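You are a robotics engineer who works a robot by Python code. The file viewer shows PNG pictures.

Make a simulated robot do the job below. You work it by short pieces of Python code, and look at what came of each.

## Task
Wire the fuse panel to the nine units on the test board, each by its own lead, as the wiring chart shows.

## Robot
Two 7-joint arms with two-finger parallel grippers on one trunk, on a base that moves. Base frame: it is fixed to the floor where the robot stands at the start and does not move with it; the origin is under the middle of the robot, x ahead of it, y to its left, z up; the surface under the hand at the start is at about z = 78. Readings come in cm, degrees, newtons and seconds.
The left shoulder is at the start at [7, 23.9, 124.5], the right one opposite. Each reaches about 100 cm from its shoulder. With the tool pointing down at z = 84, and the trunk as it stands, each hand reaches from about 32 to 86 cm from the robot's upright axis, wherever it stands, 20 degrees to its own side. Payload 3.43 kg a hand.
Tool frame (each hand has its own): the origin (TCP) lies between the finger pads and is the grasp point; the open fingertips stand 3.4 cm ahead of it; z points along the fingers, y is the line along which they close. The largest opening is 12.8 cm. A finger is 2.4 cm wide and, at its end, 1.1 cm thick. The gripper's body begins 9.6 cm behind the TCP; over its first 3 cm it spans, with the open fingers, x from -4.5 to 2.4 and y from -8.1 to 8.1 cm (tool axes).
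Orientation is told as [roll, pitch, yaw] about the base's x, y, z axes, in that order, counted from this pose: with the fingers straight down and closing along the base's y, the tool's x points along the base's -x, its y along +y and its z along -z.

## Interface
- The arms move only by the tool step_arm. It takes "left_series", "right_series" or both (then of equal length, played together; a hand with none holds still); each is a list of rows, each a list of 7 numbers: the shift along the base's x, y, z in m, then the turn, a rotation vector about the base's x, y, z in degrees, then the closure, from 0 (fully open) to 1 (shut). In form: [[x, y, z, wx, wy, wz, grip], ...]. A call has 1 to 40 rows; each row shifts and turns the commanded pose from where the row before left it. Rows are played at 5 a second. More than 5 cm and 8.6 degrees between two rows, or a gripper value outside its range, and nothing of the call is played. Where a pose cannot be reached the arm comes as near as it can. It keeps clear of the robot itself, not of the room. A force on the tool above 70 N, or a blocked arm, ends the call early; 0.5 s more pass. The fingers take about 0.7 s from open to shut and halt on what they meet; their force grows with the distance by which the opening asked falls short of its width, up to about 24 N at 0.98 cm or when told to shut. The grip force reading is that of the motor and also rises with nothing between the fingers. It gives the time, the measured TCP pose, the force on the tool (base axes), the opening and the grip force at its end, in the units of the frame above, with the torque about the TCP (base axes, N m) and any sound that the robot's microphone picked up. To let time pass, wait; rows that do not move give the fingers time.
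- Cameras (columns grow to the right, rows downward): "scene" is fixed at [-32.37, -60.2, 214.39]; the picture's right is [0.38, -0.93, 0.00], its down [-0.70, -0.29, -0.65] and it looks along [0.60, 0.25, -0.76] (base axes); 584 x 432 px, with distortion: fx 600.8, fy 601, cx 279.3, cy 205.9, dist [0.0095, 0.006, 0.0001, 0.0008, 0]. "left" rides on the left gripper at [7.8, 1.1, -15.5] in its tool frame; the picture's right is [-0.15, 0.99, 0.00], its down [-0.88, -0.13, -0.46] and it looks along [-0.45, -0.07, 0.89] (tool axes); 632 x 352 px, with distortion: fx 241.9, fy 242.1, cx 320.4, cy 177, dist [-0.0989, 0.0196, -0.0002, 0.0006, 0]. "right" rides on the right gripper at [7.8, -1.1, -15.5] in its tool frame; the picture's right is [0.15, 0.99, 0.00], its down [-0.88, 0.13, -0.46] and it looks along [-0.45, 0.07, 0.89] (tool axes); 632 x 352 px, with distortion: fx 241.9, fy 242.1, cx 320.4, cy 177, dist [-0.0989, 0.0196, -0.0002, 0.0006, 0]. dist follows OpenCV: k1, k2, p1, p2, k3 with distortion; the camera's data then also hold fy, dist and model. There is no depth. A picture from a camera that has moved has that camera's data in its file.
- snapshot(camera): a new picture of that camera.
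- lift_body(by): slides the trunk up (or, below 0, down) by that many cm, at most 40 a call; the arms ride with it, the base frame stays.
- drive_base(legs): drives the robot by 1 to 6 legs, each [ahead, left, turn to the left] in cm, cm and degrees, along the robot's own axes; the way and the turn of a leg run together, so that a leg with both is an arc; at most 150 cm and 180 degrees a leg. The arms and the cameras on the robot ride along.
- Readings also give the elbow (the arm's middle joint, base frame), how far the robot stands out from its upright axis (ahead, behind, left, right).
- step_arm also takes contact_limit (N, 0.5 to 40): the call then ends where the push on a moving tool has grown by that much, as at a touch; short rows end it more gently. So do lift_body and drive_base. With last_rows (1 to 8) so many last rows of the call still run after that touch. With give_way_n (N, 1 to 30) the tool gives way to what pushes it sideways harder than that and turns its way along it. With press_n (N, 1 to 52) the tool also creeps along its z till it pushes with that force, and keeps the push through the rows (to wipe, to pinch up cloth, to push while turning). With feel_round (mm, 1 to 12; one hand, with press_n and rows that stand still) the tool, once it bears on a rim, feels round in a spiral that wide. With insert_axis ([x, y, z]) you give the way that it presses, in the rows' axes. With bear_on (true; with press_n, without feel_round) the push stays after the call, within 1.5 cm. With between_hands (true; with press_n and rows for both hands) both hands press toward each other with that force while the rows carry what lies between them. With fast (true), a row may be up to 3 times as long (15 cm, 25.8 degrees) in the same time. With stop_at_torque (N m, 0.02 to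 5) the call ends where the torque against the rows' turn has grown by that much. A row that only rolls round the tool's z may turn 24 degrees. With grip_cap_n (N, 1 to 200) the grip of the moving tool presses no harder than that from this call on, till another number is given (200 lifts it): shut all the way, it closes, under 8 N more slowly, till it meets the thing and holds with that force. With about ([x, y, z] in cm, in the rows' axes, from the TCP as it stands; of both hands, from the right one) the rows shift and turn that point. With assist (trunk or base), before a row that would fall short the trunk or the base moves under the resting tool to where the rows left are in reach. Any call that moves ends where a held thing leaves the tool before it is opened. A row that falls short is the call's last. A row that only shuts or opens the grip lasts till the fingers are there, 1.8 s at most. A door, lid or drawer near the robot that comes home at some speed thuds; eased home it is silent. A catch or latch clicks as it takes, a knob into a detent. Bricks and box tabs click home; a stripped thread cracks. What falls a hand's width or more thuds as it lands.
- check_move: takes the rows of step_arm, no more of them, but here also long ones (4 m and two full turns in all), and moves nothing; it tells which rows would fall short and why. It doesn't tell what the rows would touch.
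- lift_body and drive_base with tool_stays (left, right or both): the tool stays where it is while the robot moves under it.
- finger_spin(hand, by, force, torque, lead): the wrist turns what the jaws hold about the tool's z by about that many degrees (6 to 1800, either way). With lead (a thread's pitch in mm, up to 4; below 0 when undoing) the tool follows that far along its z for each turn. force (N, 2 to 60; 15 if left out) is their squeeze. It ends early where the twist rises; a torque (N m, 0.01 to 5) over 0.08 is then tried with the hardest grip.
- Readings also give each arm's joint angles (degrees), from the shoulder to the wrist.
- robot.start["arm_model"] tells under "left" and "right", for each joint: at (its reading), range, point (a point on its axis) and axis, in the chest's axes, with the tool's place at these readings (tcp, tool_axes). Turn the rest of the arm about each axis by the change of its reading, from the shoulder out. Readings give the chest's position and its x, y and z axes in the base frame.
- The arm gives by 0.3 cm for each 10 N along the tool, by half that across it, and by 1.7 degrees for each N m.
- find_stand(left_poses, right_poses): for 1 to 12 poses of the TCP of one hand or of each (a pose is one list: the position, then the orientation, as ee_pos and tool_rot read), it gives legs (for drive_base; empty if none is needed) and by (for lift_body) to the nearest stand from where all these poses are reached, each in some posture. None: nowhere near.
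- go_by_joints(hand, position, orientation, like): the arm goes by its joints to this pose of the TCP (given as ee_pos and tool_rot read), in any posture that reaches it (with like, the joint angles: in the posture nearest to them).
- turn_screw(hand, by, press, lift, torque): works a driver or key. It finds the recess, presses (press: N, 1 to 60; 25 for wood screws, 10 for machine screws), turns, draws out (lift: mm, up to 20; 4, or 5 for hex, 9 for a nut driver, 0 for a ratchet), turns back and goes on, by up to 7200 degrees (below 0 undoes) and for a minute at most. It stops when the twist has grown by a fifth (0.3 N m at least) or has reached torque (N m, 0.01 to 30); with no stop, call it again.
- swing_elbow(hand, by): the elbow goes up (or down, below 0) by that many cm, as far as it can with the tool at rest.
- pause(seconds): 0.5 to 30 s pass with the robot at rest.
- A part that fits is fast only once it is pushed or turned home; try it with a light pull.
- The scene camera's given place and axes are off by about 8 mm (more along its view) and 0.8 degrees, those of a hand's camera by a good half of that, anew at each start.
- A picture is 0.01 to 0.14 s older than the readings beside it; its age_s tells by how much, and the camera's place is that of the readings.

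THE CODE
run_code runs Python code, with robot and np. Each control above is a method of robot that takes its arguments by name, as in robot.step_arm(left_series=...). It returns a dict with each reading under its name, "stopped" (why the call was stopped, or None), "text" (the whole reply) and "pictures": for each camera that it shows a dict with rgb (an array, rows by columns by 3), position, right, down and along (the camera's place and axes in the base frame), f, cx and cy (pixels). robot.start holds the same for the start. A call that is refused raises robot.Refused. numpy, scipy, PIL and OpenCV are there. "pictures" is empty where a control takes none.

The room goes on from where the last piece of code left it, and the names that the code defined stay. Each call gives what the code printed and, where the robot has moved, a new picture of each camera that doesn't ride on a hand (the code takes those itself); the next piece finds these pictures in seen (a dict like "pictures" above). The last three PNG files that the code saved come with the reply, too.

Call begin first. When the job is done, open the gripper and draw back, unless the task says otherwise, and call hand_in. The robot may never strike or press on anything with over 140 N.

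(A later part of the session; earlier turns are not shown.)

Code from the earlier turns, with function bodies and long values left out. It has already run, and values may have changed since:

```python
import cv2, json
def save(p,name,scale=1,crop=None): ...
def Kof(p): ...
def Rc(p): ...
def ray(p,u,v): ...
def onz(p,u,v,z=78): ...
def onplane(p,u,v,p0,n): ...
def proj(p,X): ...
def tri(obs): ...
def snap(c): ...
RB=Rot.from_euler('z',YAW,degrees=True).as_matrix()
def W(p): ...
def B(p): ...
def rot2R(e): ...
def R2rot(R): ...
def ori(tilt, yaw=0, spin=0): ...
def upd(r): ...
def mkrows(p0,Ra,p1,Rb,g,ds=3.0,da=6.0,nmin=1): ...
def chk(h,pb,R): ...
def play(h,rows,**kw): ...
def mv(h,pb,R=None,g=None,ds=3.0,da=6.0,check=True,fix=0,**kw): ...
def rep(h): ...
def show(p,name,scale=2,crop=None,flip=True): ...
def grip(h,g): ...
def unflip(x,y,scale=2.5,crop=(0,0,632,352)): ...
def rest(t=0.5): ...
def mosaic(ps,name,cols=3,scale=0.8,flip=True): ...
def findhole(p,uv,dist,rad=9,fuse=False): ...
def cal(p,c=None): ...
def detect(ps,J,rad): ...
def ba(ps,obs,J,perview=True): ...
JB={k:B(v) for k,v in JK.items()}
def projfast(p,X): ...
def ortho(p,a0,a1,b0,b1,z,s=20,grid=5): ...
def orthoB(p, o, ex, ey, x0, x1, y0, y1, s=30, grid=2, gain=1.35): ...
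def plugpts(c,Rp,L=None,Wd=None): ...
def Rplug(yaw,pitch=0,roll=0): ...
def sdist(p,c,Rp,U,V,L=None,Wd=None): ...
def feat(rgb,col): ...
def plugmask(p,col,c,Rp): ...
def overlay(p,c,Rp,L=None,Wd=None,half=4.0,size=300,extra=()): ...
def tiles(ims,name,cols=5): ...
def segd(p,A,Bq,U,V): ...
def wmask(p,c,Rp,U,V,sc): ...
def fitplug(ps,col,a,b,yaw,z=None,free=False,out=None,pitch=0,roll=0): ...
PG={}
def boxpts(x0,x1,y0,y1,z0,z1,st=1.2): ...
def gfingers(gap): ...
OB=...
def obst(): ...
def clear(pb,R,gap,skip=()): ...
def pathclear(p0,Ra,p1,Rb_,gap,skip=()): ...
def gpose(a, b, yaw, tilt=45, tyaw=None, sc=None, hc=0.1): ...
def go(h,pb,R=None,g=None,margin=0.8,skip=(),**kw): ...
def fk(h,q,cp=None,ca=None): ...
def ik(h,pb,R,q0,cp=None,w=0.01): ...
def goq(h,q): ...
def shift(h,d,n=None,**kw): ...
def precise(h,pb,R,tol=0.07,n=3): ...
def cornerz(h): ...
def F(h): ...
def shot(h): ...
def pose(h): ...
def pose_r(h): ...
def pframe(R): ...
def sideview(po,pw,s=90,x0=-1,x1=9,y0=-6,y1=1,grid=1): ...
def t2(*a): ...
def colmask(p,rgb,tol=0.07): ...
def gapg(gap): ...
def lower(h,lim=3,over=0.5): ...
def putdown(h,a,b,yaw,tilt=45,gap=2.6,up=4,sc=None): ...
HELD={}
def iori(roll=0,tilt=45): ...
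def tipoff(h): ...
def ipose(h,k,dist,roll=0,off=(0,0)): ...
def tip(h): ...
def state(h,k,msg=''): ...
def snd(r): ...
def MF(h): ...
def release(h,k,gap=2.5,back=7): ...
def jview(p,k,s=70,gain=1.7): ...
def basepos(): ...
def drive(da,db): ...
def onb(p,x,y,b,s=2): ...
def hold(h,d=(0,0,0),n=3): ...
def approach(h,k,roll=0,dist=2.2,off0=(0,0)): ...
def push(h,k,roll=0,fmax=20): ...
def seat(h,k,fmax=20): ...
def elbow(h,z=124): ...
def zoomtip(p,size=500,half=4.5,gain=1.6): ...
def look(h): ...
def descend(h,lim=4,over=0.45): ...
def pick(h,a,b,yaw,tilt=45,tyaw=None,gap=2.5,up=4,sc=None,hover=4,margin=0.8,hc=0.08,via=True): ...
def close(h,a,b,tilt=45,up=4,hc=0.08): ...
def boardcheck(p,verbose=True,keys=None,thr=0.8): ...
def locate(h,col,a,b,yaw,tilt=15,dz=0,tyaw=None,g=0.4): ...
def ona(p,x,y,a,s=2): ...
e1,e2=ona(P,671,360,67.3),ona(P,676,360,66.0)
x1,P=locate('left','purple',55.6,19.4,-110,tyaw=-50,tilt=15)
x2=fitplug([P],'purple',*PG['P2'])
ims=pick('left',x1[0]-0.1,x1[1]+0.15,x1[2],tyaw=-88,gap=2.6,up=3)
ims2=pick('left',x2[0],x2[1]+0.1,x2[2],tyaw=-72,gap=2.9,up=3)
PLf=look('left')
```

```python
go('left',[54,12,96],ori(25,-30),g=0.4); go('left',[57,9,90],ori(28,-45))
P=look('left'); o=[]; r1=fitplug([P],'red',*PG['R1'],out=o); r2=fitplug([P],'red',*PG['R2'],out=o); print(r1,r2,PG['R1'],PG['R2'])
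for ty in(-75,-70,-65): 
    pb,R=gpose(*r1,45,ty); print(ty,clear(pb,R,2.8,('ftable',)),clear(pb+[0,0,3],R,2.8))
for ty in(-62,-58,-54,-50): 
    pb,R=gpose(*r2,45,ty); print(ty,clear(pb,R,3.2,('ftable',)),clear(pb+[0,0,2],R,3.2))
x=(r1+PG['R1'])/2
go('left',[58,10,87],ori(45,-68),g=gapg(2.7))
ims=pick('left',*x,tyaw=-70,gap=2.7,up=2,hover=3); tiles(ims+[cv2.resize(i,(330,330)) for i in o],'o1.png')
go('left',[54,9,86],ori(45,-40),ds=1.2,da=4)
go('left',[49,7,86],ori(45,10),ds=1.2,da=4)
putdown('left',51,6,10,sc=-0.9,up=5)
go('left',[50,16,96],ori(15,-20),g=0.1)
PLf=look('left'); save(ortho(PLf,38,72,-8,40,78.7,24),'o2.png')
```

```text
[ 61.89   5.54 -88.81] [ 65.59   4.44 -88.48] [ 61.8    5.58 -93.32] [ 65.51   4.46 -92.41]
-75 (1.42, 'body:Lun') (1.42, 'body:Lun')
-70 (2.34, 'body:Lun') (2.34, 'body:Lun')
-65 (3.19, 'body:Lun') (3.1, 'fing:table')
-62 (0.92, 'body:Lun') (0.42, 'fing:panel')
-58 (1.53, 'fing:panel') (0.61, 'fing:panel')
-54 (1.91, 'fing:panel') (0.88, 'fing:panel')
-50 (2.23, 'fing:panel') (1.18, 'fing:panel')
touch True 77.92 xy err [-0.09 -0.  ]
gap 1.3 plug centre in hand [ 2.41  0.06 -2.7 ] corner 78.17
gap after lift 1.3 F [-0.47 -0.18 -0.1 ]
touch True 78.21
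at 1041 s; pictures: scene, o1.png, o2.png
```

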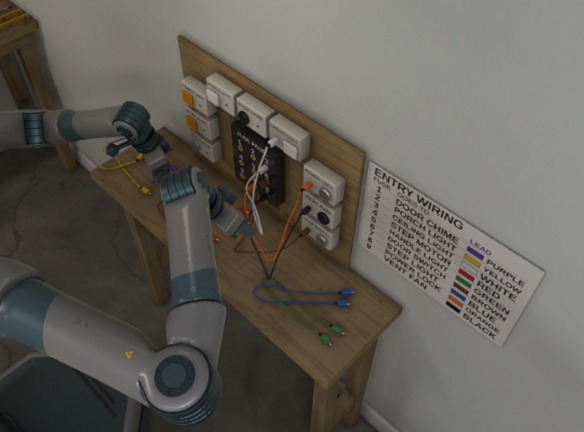

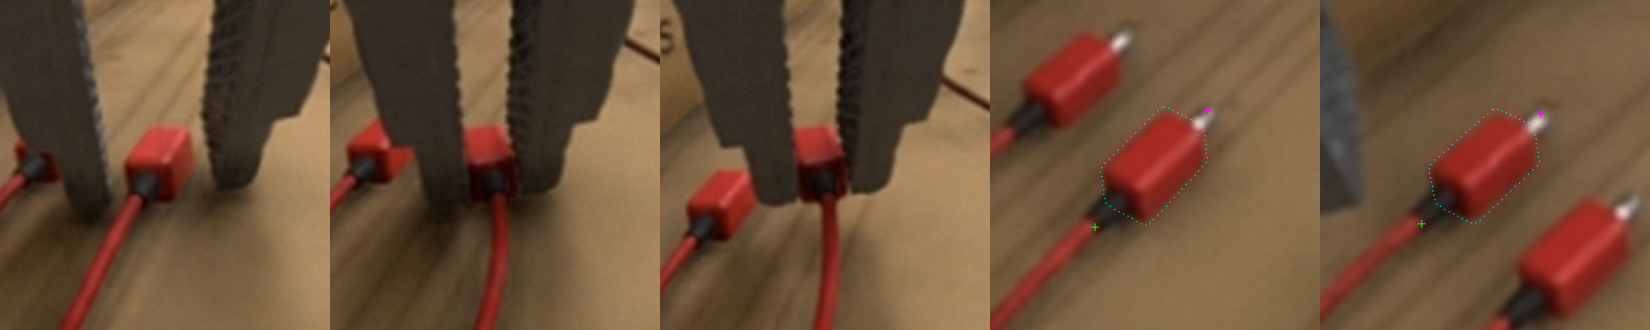

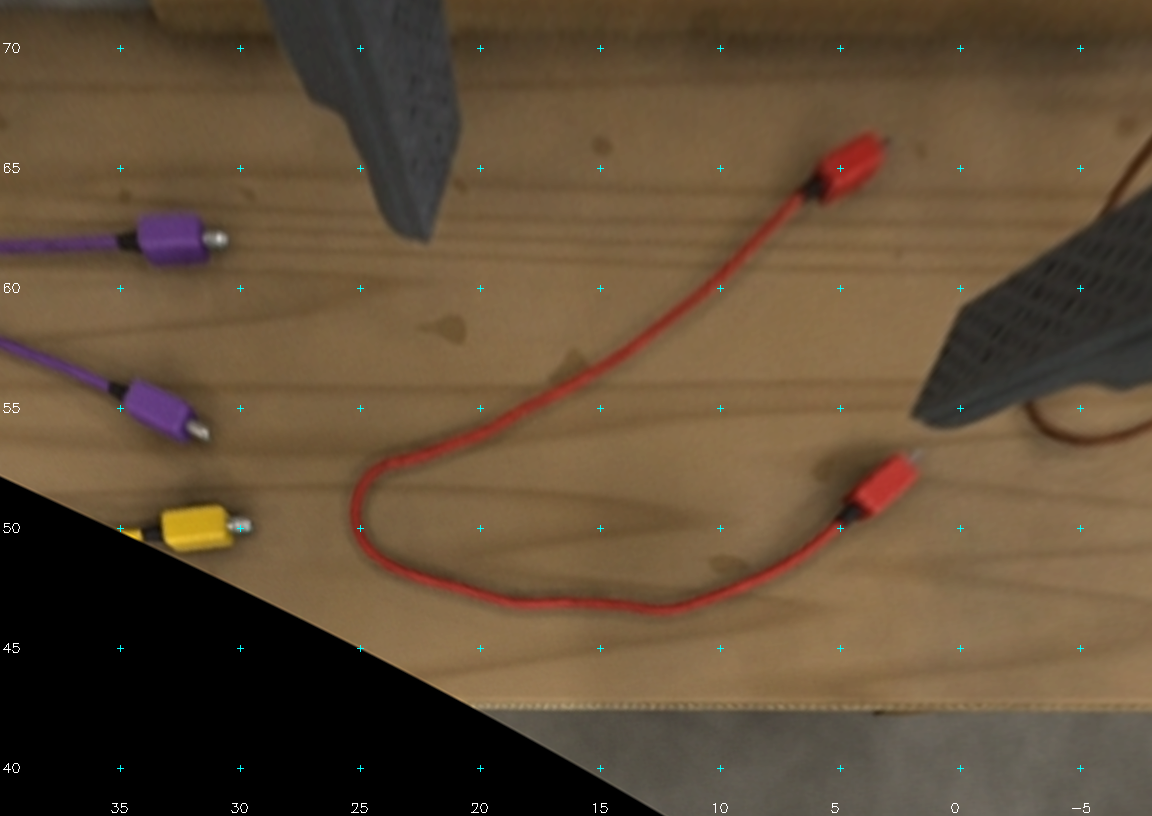

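```python
xl=fitplug([PLf],'red',65.1,4.6,-52)
go('left',[57,9,90],ori(28,-40),g=gapg(2.6)); P=look('left'); o=[]; x=fitplug([P],'red',*xl,out=o); print(xl,x); x=(x+xl)/2
go('left',[60,8.5,86.5],ori(45,x[2]))
ims=pick('left',*x,gap=2.6,up=1.5,hover=2.3,margin=0.7); tiles(ims+[cv2.resize(i,(330,330)) for i in o],'o1.png')
go('left',[58,10,86],ori(45,-40),ds=1.2,da=4)
go('left',[55,18,92],ori(45,-10),ds=1.2,da=4); elbow('left',124)
off,P=approach('left','motor'); show(P,'left.png',2); rep('left')
```

```text
[ 64.97   4.71 -56.68] [ 64.77   4.78 -55.2 ]
touch True 78.02 xy err [ 0.09 -0.25]
gap 1.29 plug centre in hand [ 2.32  0.02 -2.55] corner 77.98
gap after lift 1.29 F [-0.13 -0.48  0.4 ]
jack offsets 7(0.00,0.08) motor(-0.04,0.07)
offset [-0.02  0.07] tip [-2.23  0.08 -0.03]
left pos [60.65 22.21 91.52] z [ 0.71 -0.01 -0.71] y [0.01 1.   0.  ] F [ 0.21  0.3  -0.1 ] gap 1.29 gf 24.5 J [83.3, 17.1, -115.8, 96.6, 29.5, -67.1, 105.1] elb [ 37.19  51.99 124.04]
at 1063 s; pictures: scene, o1.png, left.png
```

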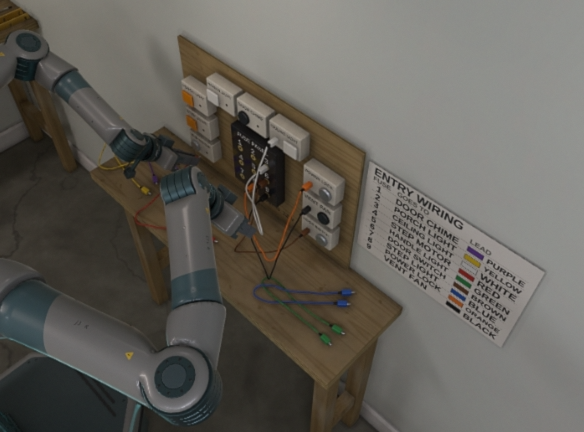

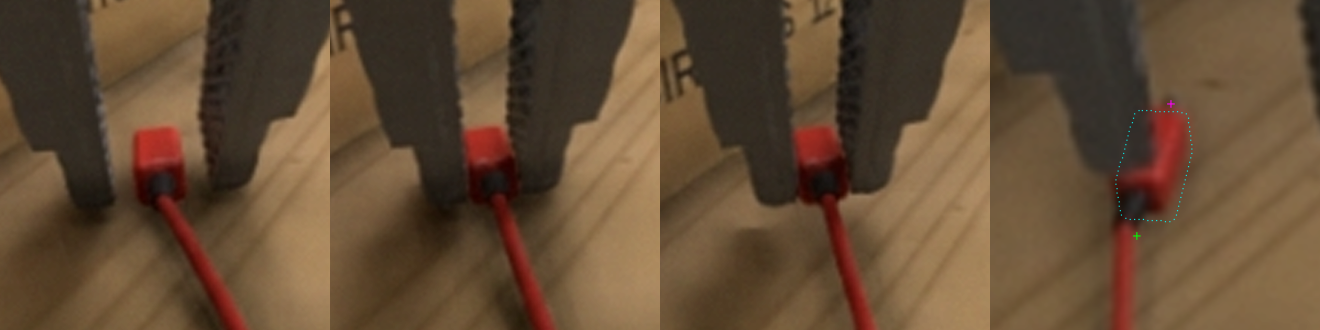

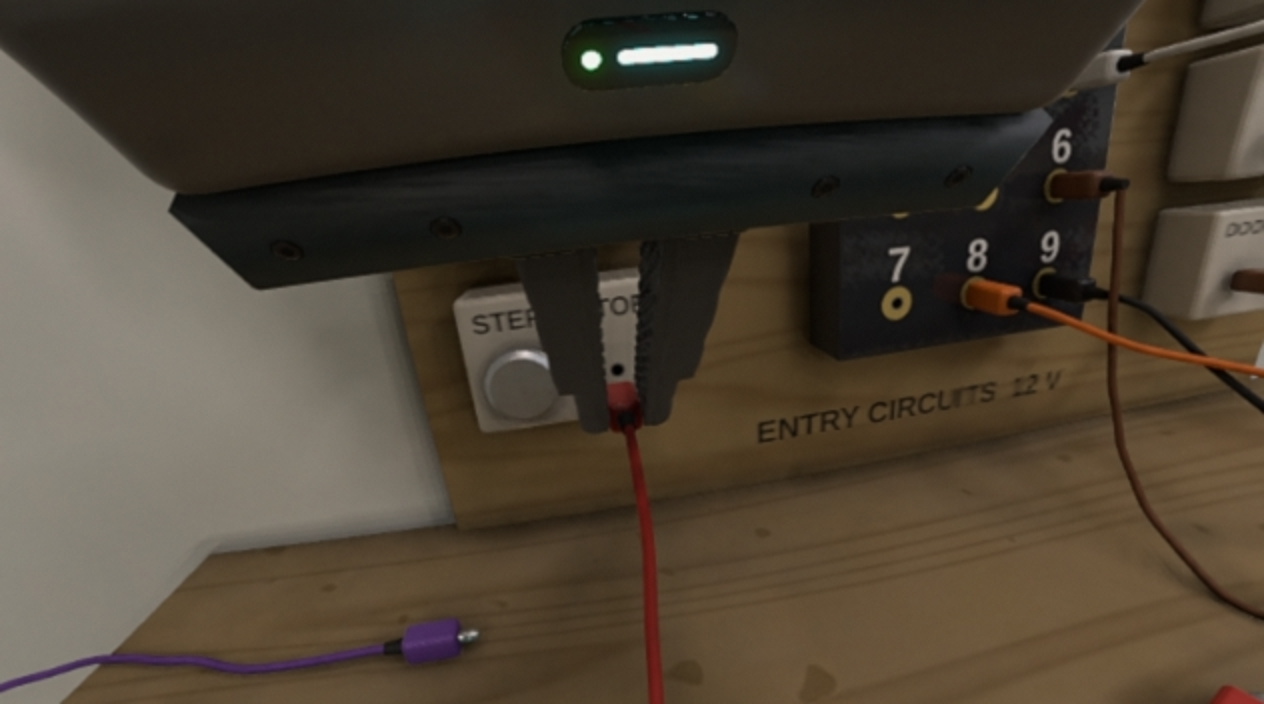

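```python
HELD['left']=np.array([2.55,0,-2.58])
ok=push('left','motor')
if ok:
    release('left','motor',gap=2.1)
    go('left',[48,18,102],ori(12,-10),g=0.1)
PLf=look('left'); show(PLf,'left.png',2)
```

```text
before entry [-0.56 -0.04 -0.11] err [0.2  0.01]
entry False [ 0.21  0.02 -0.04] [-0.18 -0.04 -0.27]
0.30:-2.1 0.50:-4.7 0.52:-7.5 0.71:-9.5 0.90:-11.5 1.01:-9.1*snap 1.03:-8.9 1.11:-12.1 lat [0.51 2.41] tip [ 1.11 -0.1  -0.09]
pull 1.11:-10.1 1.33:-3.0 1.14:0.2 1.14:2.5
released motor F [-0.39  0.17  0.3 ]
at 1086 s; pictures: scene, left.png
```

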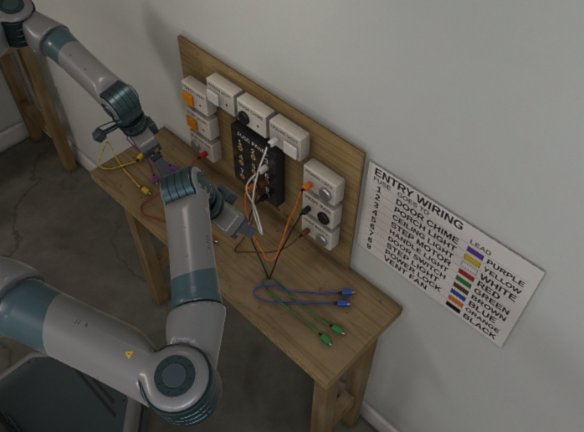

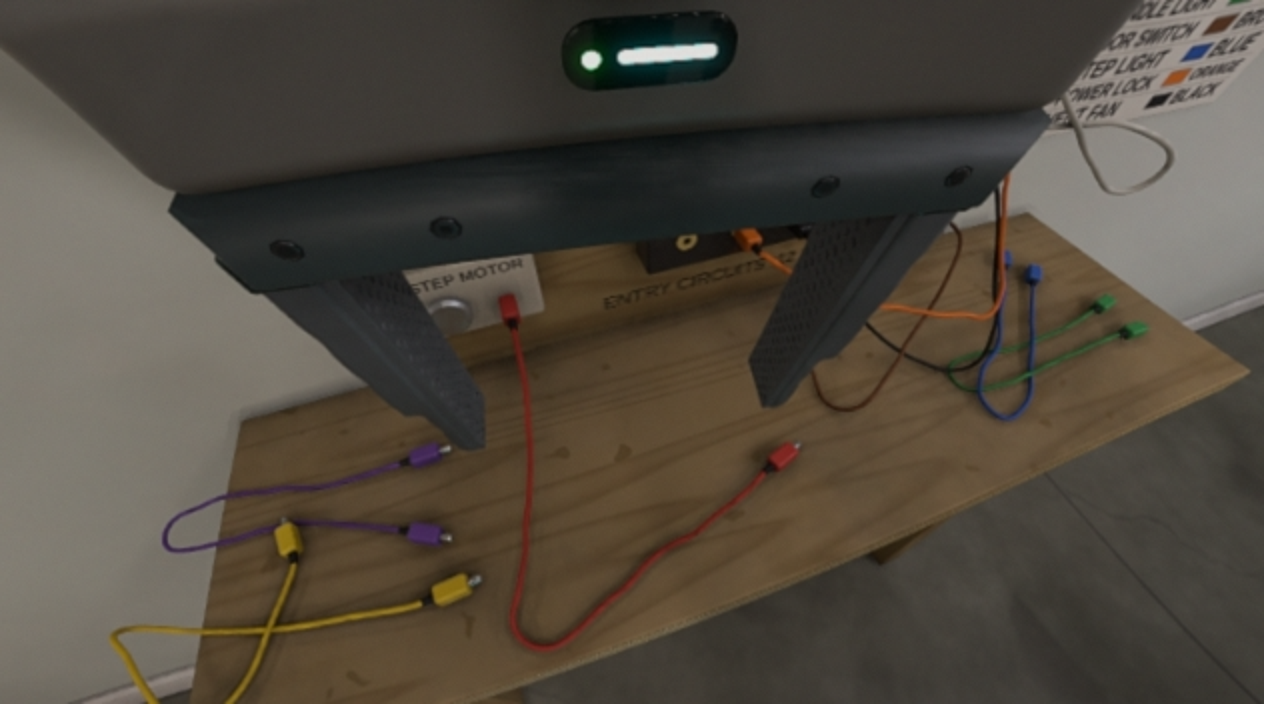

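```python
S=snap('scene')
def t3(sx,sy,x,y): X,e=tri([(S,sx,sy),(PLf,*unflip(x,y,2))]); return B(X),e
print('white',t3(261,234,1122,192),'orange',t3(268,261,990,316),'black',t3(269,279,965,371))
go('left',[38,20,108],ori(20,0)); go('right',[38,-14,112],ori(25,0))
drive(0,-33)
go('right',[50,-34,100],ori(15,0),g=0); elbow('right',128); rep('right'); rep('left')
P=look('right'); boardcheck(P); show(P,'right.png',2)
o=[]
for k,col in(('B1','blue'),('B2','blue'),('G1','green'),('G2','green')): print(k,fitplug([P],col,*PG[k],out=o),PG[k])
```

```text
white (array([ 53.26, -18.78,  99.3 ]), [0.53, 0.53]) orange (array([ 55.47, -18.46,  85.25]), [0.75, 0.75]) black (array([ 54.66, -19.17,  78.1 ]), [1.03, 1.03])
drive None (array([-11.29, -14.63]), 0.1999999999999993)
right pos [ 49.99 -33.91  99.91] z [ 0.26  0.   -0.97] y [-0.  1.  0.] F [ 0.39  0.37 -0.3 ] gap 12.78 gf 0.1 J [85.6, 41.6, -95.4, 112.4, 68.9, -79.0, 73.7] elb [ 30.03 -64.43 126.95]
left pos [ 38.04 -12.82 108.2 ] z [ 0.34 -0.   -0.94] y [-0.01  1.   -0.  ] F [-0.56 -0.22  0.5 ] gap 11.58 gf 0.0 J [103.3, 17.6, -103.3, 127.8, 75.0, -82.0, 112.3] elb [ 36.58  19.12 138.92]
jack offsets 5(0.23,-0.13) 2(0.24,-0.09)
B1 [ 61.4  -36.69 -49.46] [ 61.56 -36.66 -49.76]
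B2 [ 64.71 -35.31 -41.93] [ 64.89 -35.36 -43.66]
G1 [ 50.68 -40.36 -93.11] [ 50.86 -40.35 -92.22]
G2 [ 54.73 -40.67 -80.17] [ 54.94 -40.67 -80.1 ]
at 1096 s; pictures: scene, right.png
```

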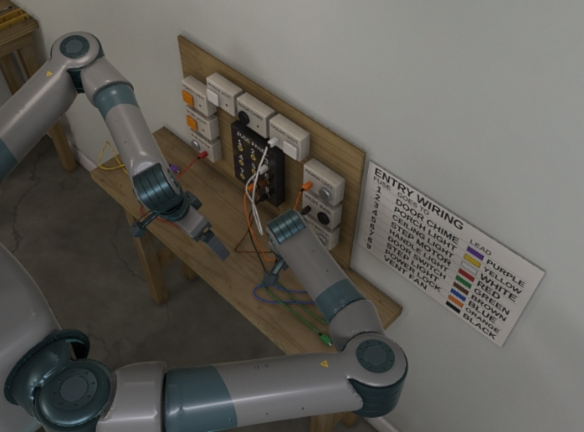

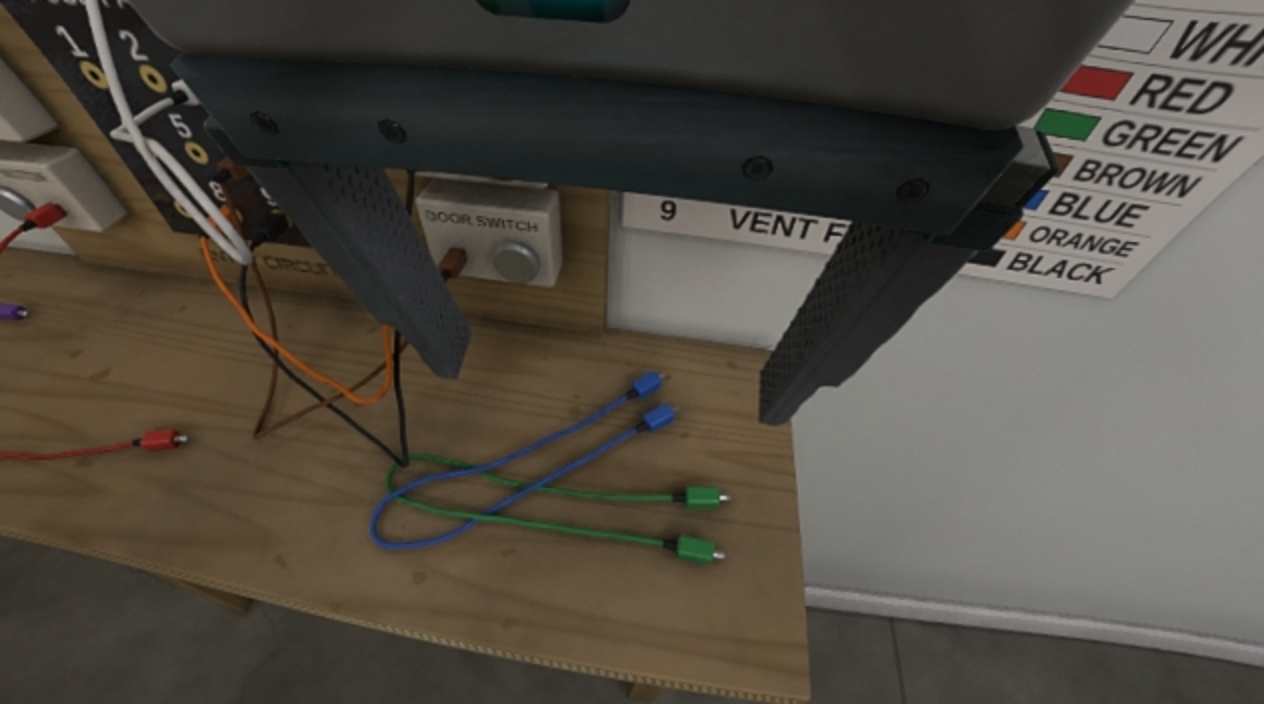

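```python
X,e=tri([(P,*unflip(248,262,2)),(PLf,*unflip(1140,175,2))]); print(B(X),e)
OB['loopsR']=(51,67,-19.5,1,78,112)
go('right',[44,-60,104],ori(25,30))
go('left',[42,-30,104],ori(25,-10),g=0.4); elbow('left',126)
go('left',[58,-34,91],ori(25,-20))
P=look('left'); o=[]; x=fitplug([P],'blue',*PG['B2'],out=o); x1=fitplug([P],'blue',*PG['B1'],out=o); print(x,x1)
pb,R=gpose(*x,45,-30); print(clear(pb,R,2.5,('ftable',)),chk('left',pb,R)['text'])
go('left',pb+[-2,0,6],R,g=gapg(2.4))
ims=pick('left',x[0]+0.1,x[1]+0.12,x[2],tyaw=-30,gap=2.4,up=4); tiles(ims+[cv2.resize(i,(330,330)) for i in o],'o1.png'); rep('left')
go('left',[53,-32,95],ori(45,-15),ds=1.2,da=4)
go('left',[42,-24,98],ori(45,0),ds=1.2,da=4)
go('left',[41,-12,97],ori(45,0),ds=1.2,da=4); rep('left')
go('right',[50,-38,100],ori(12,0)); P=look('right'); show(P,'right.png',2)
```

```text
[ 51.85 -17.76 100.46] [0.53, 0.53]
[ 65.13 -35.27 -41.53] [ 61.8  -36.66 -48.3 ]
(1.36, 'body:loopsR') every row is in reach
touch True 78.06 xy err [-0.16 -0.05]
gap 1.3 plug centre in hand [ 2.46  0.13 -2.61] corner 78.01
gap after lift 1.3 F [ 0.2  -0.24 -0.1 ]
left pos [ 62.96 -33.9   85.06] z [ 0.61 -0.35 -0.71] y [ 0.5   0.87 -0.  ] F [ 0.47  0.18 -0.3 ] gap 1.3 gf 24.1 J [67.6, -3.6, -101.6, 62.2, 30.8, -42.5, 65.8] elb [ 34.53   3.33 113.71]
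left pos [ 40.93 -11.89  97.17] z [ 0.7   0.   -0.71] y [-0.  1.  0.] F [ 0.16 -0.69 -0.8 ] gap 1.3 gf 24.3 J [68.9, 19.0, -99.8, 130.1, 21.3, -106.2, 106.0] elb [ 34.14  20.45 115.  ]
at 1128 s; pictures: scene, o1.png, right.png
```

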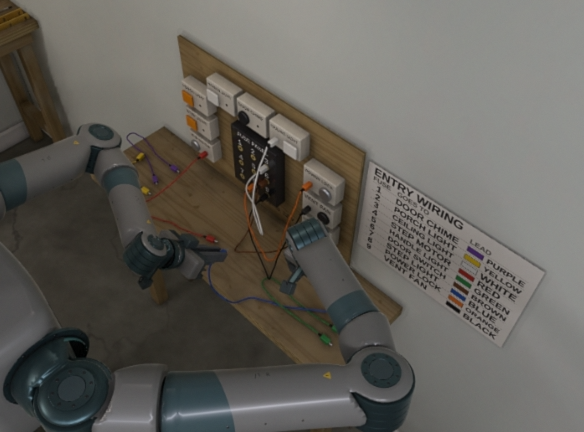

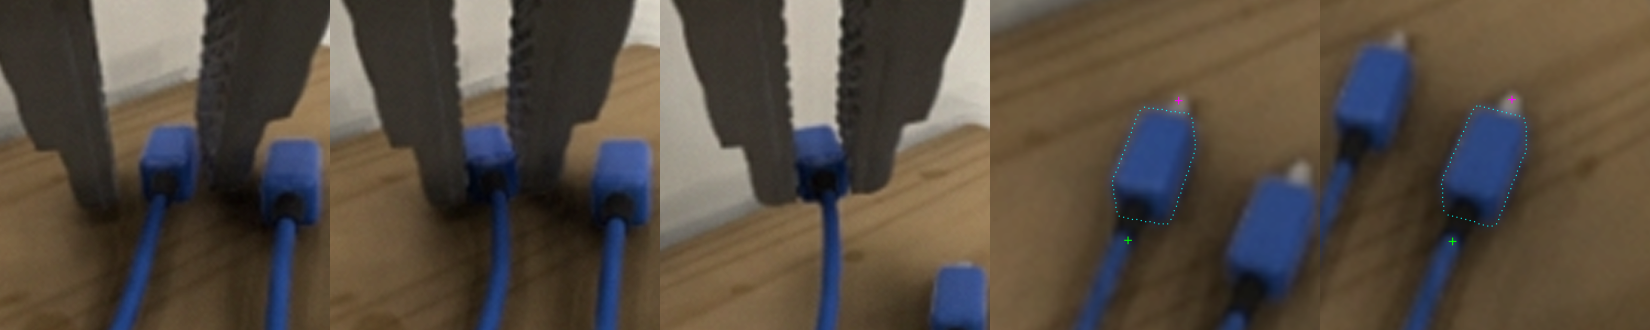

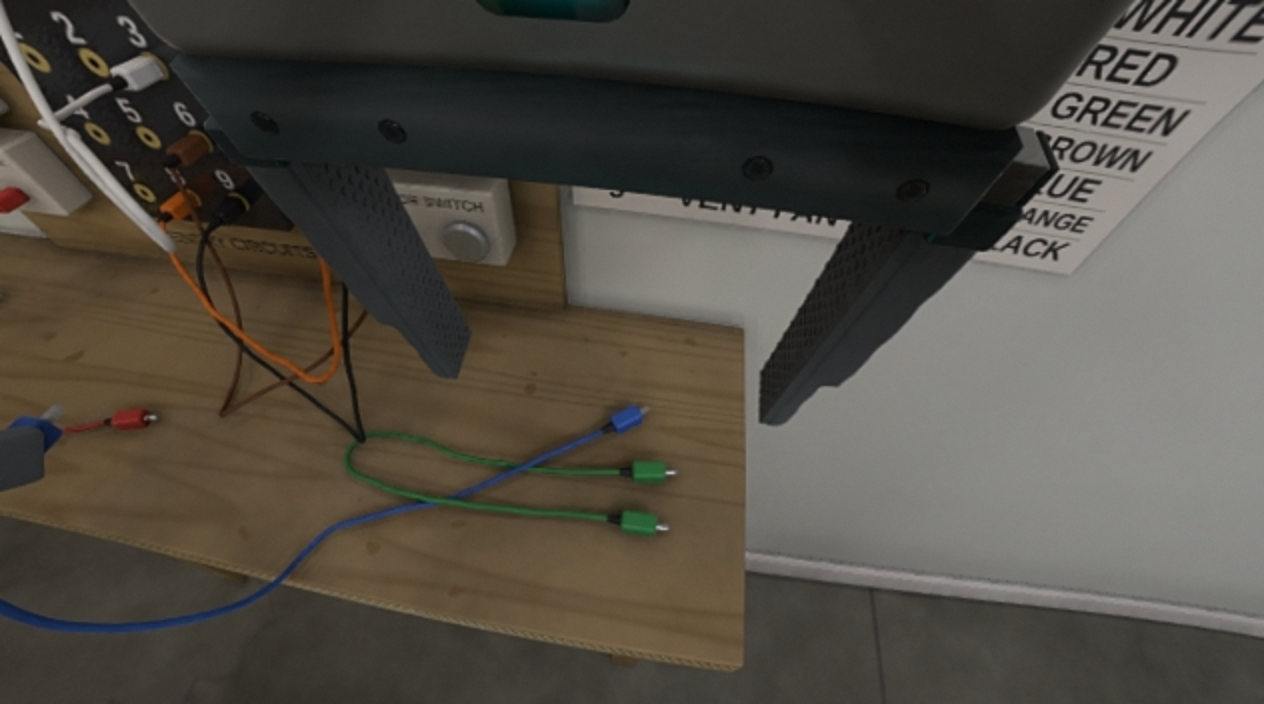

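```python
go('left',[40,-9,97],ori(45,0),ds=1.2)
g1=fitplug([P],'green',*PG['G1']); print(g1)
pb,R=gpose(*g1,45,-70); print(clear(pb,R,2.5,('ftable',)))
go('right',[50,-40,94],ori(25,-50),g=gapg(2.7)); elbow('right',126)
print(chk('right',pb,R)['text'])
ims=pick('right',*g1,tyaw=-70,gap=2.7,up=4); tiles(ims,'o1.png'); rep('right')
go('right',[56,-36,86.5],ori(45,-45),ds=1.2,da=4)
go('right',[63,-33,86],ori(45,-28),ds=1.2,da=4)
P=look('right'); show(P,'right.png',2)
```

```text
[ 50.73 -40.56 -90.1 ]
(2.0, 'body:loopsR')
every row is in reach
touch True 78.14 xy err [-0.08  0.1 ]
gap 1.3 plug centre in hand [ 2.52  0.05 -2.64] corner 78.01
gap after lift 1.3 F [ 0.2  -0.24 -0.2 ]
right pos [ 49.9  -38.21  85.45] z [ 0.24 -0.67 -0.7 ] y [ 0.94  0.34 -0.  ] F [-0.78 -0.74  0.2 ] gap 1.3 gf 23.9 J [69.7, 22.4, -105.5, 92.4, 44.7, -107.3, 147.9] elb [ 33.87 -51.6  115.62]
Traceback (most recent call last):
  File "code86", line 9, in <module>
    go('right',[63,-33,86],ori(45,-28),ds=1.2,da=4)
    ~~^^^^^^^^^^^^^^^^^^^^^^^^^^^^^^^^^^^^^^^^^^^^^
  File "code18", line 43, in go
    if c[0]<margin: raise RuntimeError('clearance %s'%(c,))
                    ^^^^^^^^^^^^^^^^^^^^^^^^^^^^^^^^^^^^^^^
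RuntimeError: clearance (0.79, 'body:loopsR')
at 1144 s; pictures: scene, o1.png
```

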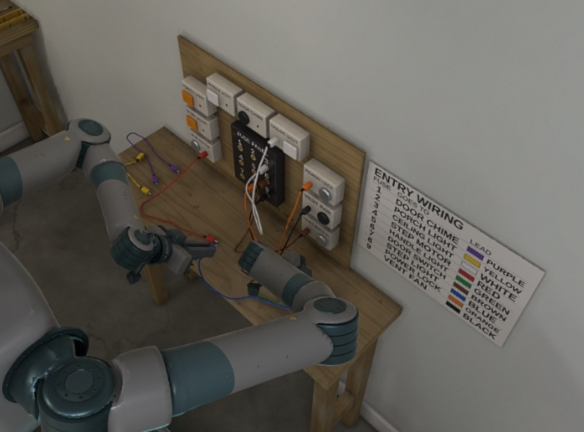

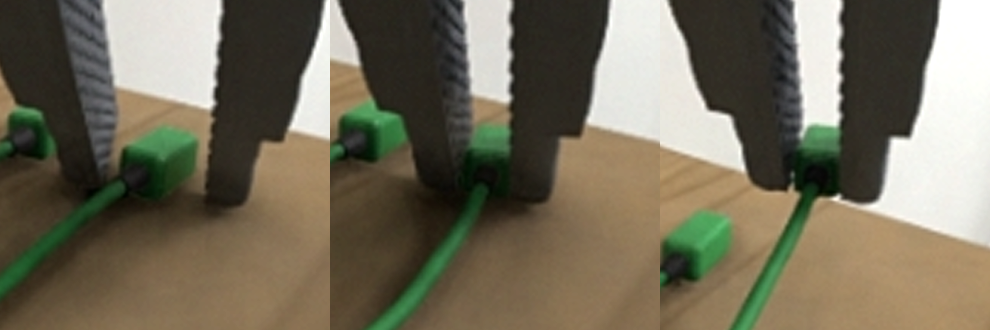

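```python
go('right',[63,-33,86],ori(45,-20),ds=1.2,da=4)
P=look('right'); show(P,'right.png',2)
```

```text
at 1146 s; pictures: scene, right.png
```

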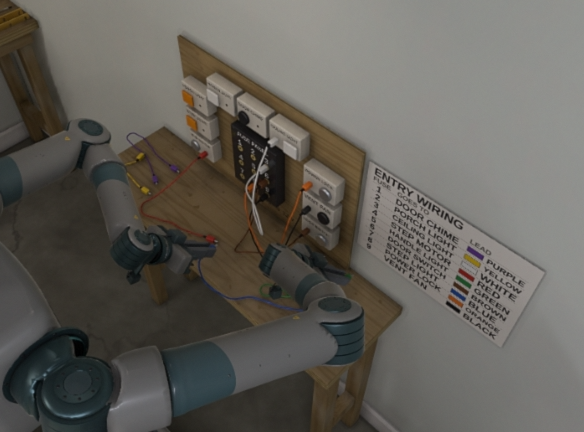

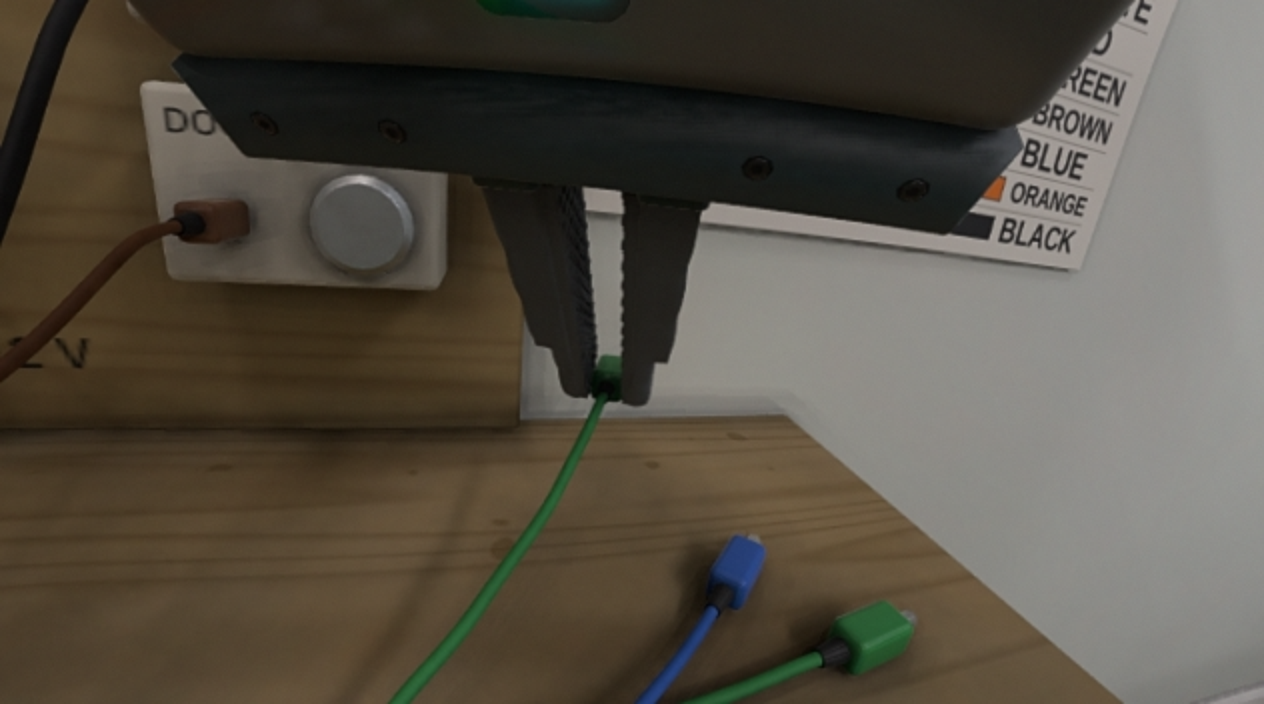

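```python
putdown('right',65.0,-34.2,-22,sc=-0.95,up=3,gap=2.4)
go('right',[56,-35,92],ori(35,-15)); go('right',[54,-35,94],ori(12,-10),g=0.1)
P=look('right'); save(ortho(P,40,72,-50,-8,78.7,26),'o2.png')
```

```text
touch True 78.22
at 1156 s; pictures: scene, o2.png
```

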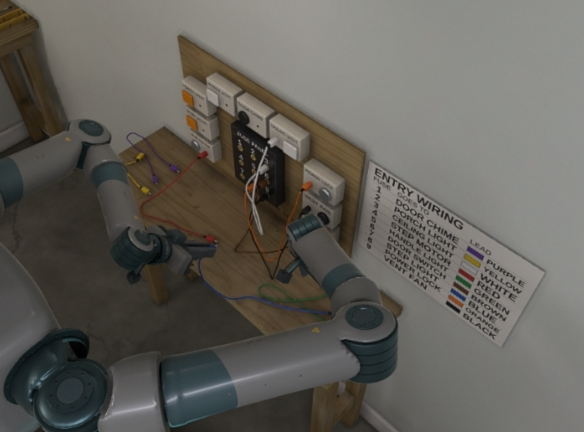

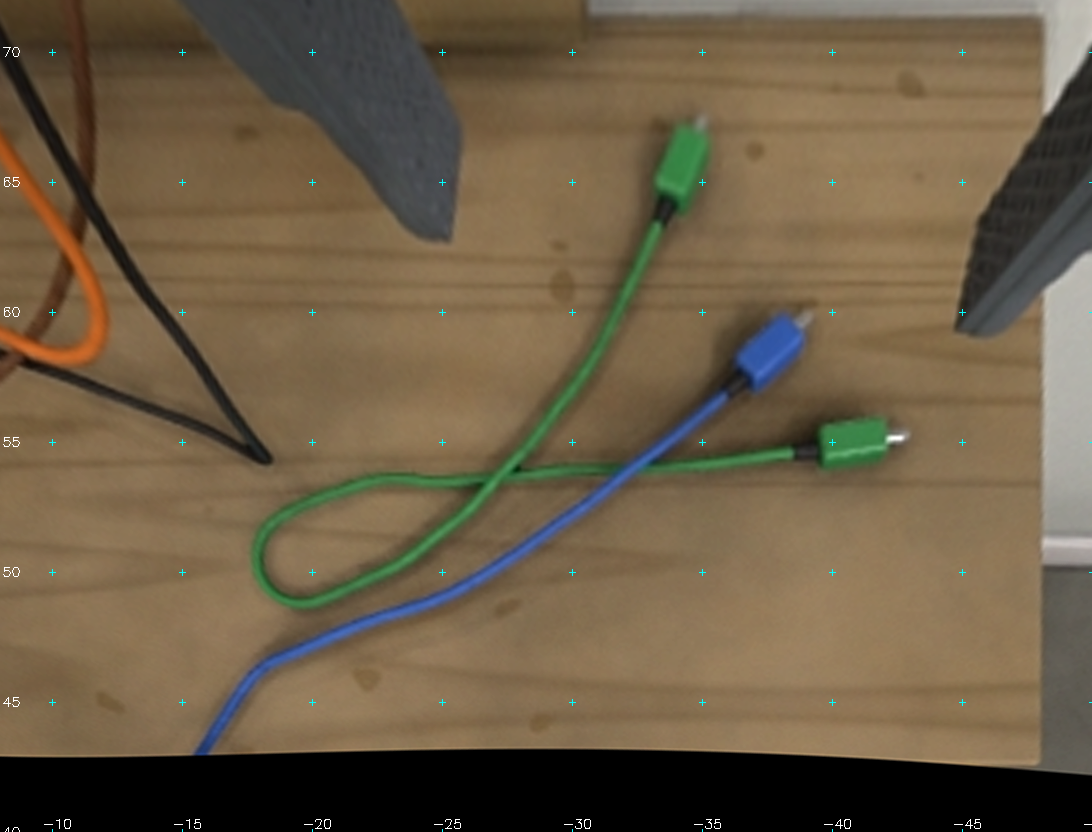

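```python
o=[]; x=fitplug([P],'blue',58.4,-37.6,-46,out=o); print(x)
go('right',[55,-35,89],ori(45,-42),g=gapg(2.5))
ims=pick('right',*x,tyaw=-42,up=4); tiles(ims+[cv2.resize(o[0],(330,330))],'o1.png')
go('left',[41,-8,105],ori(45,0),ds=1.2)
go('right',[48,-36,100],ori(45,-10),ds=1.2,da=4)
go('right',[41,-33,105],ori(45,0),ds=1.2,da=4)
drive(0,31); rep('left'); rep('right')
```

```text
[ 58.39 -37.56 -47.25]
touch True 78.01 xy err [ 0.22 -0.11]
gap 1.29 plug centre in hand [ 2.26 -0.07 -2.63] corner 78.09
gap after lift 1.29 F [-0.35  0.61 -1.  ]
Traceback (most recent call last):
  File "code89", line 7, in <module>
    go('right',[41,-33,105],ori(45,0),ds=1.2,da=4)
    ~~^^^^^^^^^^^^^^^^^^^^^^^^^^^^^^^^^^^^^^^^^^^^
  File "code18", line 44, in go
    return mv(h,pb,R,g,**kw)
  File "code6", line 14, in mv
    if 'every row is in reach' not in c['text']: raise RuntimeError(c['text'])
                                                 ^^^^^^^^^^^^^^^^^^^^^^^^^^^^^
RuntimeError: right hand would fall short: row 3 (row 3: joint 4 at its end (1 is at the shoulder); short by 0.9 cm and 1.0 degrees; the last pose is in reach with the trunk moved by 5.0 cm; with assist the robot looks for a place from which the rows are in reach)
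at 1174 s; pictures: scene, o1.png
```

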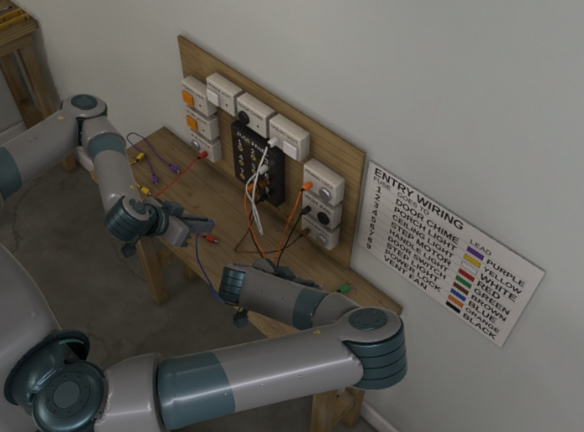

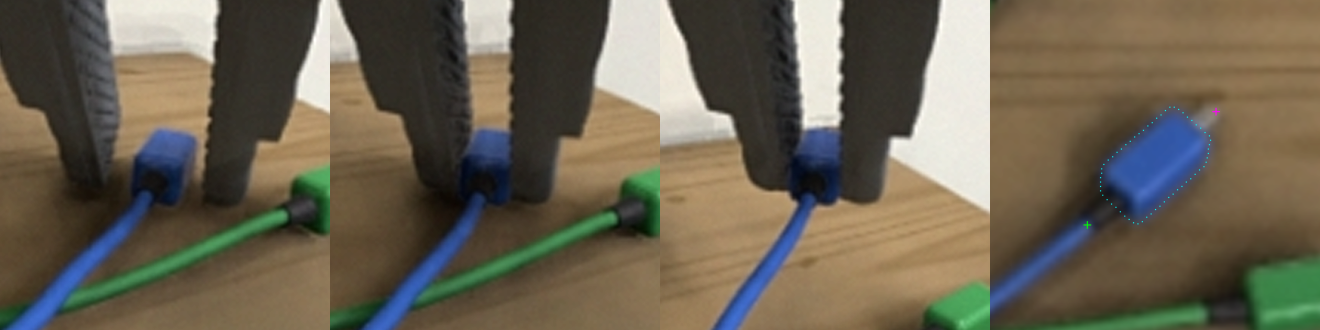

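```python
go('right',[42,-33,102],ori(36,0),ds=1.2,da=4)
drive(0,31); rep('left'); rep('right')
del OB['loopsR']
go('left',[54,31,104],ori(45,0),ds=1.2)
go('right',[50,6.5,98],ori(45,0),ds=1.2); elbow('right',122)
go('right',[56,6.5,94],ori(45,0),ds=1.2)
off,P=approach('right','7'); show(P,'right.png',2); rep('right')
```

```text
drive None (array([-11.29,  17.11]), 0.0)
left pos [ 41.14  22.86 105.12] z [ 0.71  0.   -0.71] y [-0.  1.  0.] F [-0.19 -0.07 -0.2 ] gap 1.3 gf 24.2 J [77.8, 23.8, -94.1, 138.4, 32.7, -109.0, 106.2] elb [ 35.06  55.12 121.32]
right pos [ 42.04  -1.85 101.89] z [ 0.59 -0.   -0.81] y [0. 1. 0.] F [-0.13  0.06 -1.  ] gap 1.29 gf 24.5 J [100.9, 39.7, -122.3, 139.3, 39.6, -77.7, 111.5] elb [ 30.05 -32.4  135.25]
jack offsets 5(-0.03,0.02)
offset [-0.03  0.02] tip [-2.13  0.1   0.09]
right pos [60.74  6.58 93.24] z [ 0.71 -0.   -0.71] y [0.01 1.   0.  ] F [ 0.63 -1.04 -0.3 ] gap 1.29 gf 24.5 J [78.0, 27.1, -105.2, 101.6, 26.8, -69.9, 95.2] elb [ 33.98 -23.68 121.2 ]
at 1191 s; pictures: scene, right.png
```

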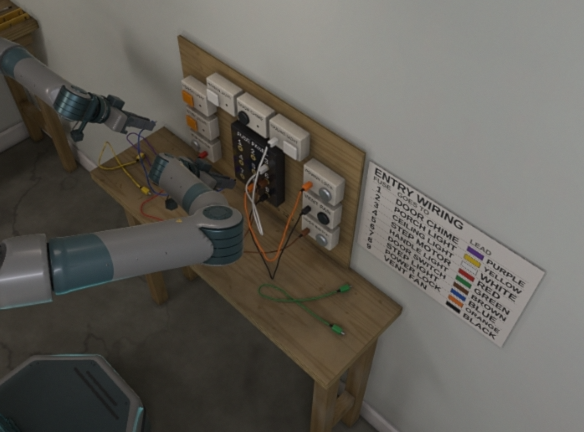

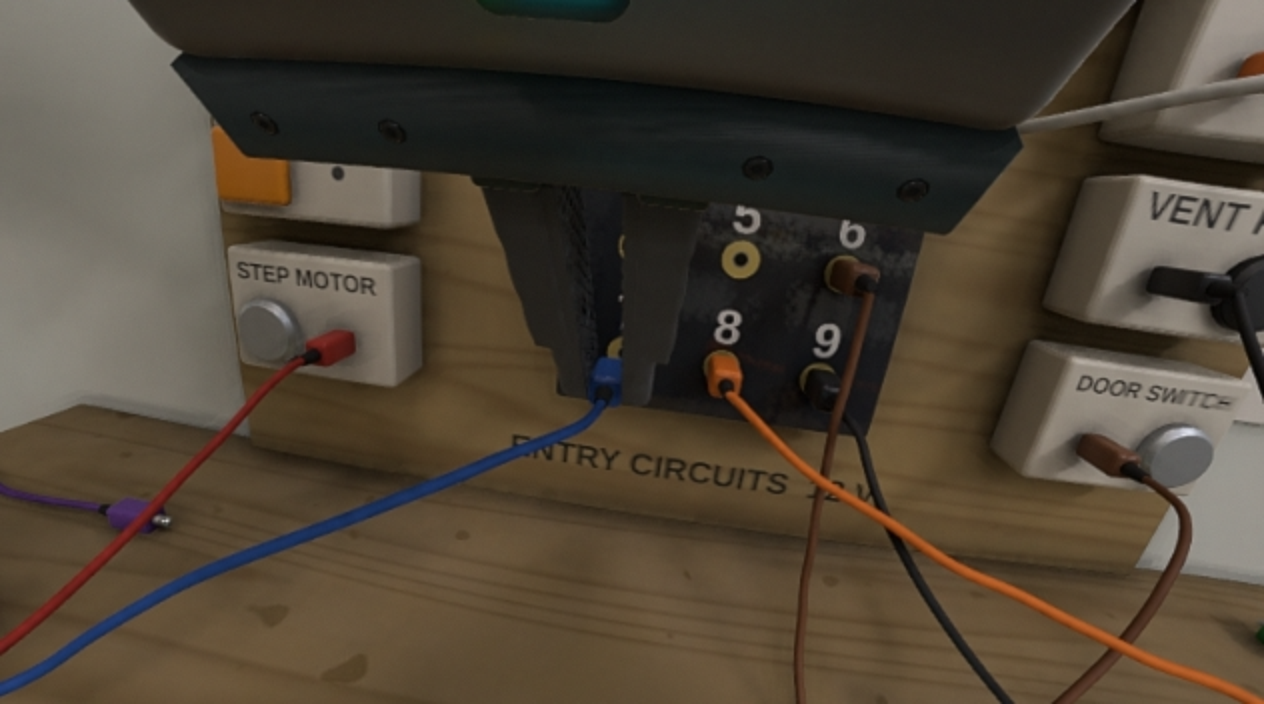

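```python
HELD['right']=np.array([2.4,0,-2.63])
ok=push('right','7')
if ok:
    release('right','7',gap=2.2)
    go('right',[46,4,106],ori(35,0)); go('right',[40,-14,110],ori(25,0))
    go('left',[56,22,102],ori(45,0),ds=1.2); elbow('left',126)
    HELD['left']=np.array([2.55,0,-2.6])
    off,P=approach('left','steplight'); show(P,'left.png',2); rep('left')
```

```text
before entry [-0.58  0.01  0.03] err [0.08 0.09]
entry False [ 0.22 -0.29 -0.05] [-1.52 -2.32 -0.07]
0.39:-4.3 0.41:-6.3 0.60:-9.4 0.64:-10.7 1.01:-9.3*snap 1.13:-9.5 1.16:-12.9 lat [-1.7   1.92] tip [ 1.16 -0.24 -0.09]
pull 1.05:-8.6 1.05:-4.2 0.99:-1.2 1.05:1.7
released 7 F [-0.15 -0.17  0.7 ]
jack offsets 1(-0.04,0.26) 4(-0.04,0.27) 5(-0.05,0.28) 2(-0.06,0.28)
offset [-0.05  0.28] tip [-2.18 -0.17 -0.05]
left pos [ 60.46  21.95 100.57] z [ 0.71 -0.01 -0.71] y [ 0.01  1.   -0.  ] F [-0.85 -0.01 -0.8 ] gap 1.3 gf 23.6 J [81.3, 22.8, -100.0, 103.3, 32.8, -76.5, 92.2] elb [ 35.42  54.45 124.37]
at 1221 s; pictures: scene, left.png
```

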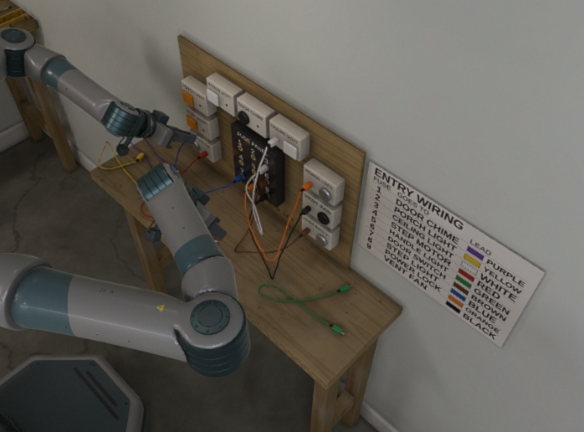

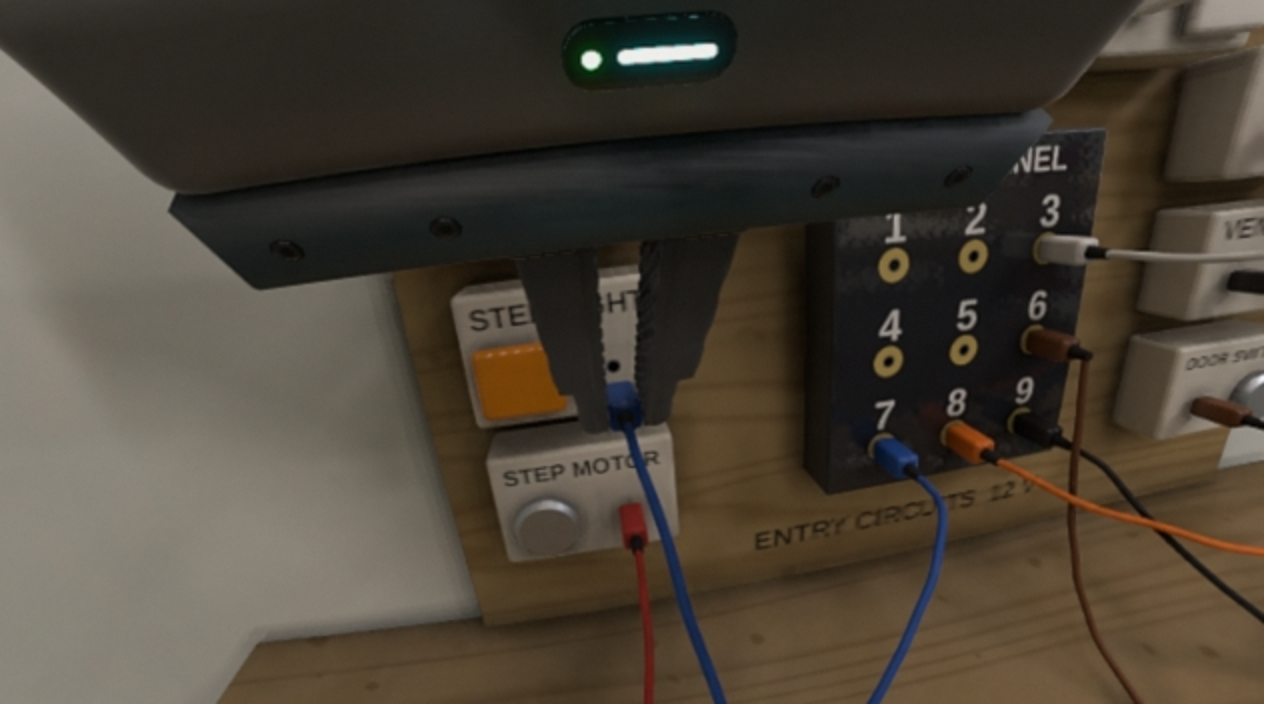

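```python
ok=push('left','steplight')
if ok:
    release('left','steplight',gap=2.0)
    go('left',[44,18,110],ori(30,0)); go('left',[44,10,100],ori(15,-20),g=0.1)
PLf=look('left'); show(PLf,'left.png',2); save(ortho(PLf,38,68,-12,36,78.7,22),'o2.png')
```

```text
before entry [-0.65  0.11  0.04] err [-0.02 -0.03]
entry True [0.13 0.14 0.06] [-1.48 -0.37 -1.23]
0.21:-2.9 0.52:-5.5 0.57:-8.4 0.59:-10.8 0.88:-10.0 0.91:-9.2*snap 1.10:-10.7 1.06:-13.9 lat [-0.17  0.38] tip [ 1.06 -0.08  0.12]
pull 0.90:-11.2 0.95:-7.1 0.88:0.0 0.89:1.9
released steplight F [ 0.68 -1.45  0.6 ]
at 1246 s; pictures: scene, left.png, o2.png
```

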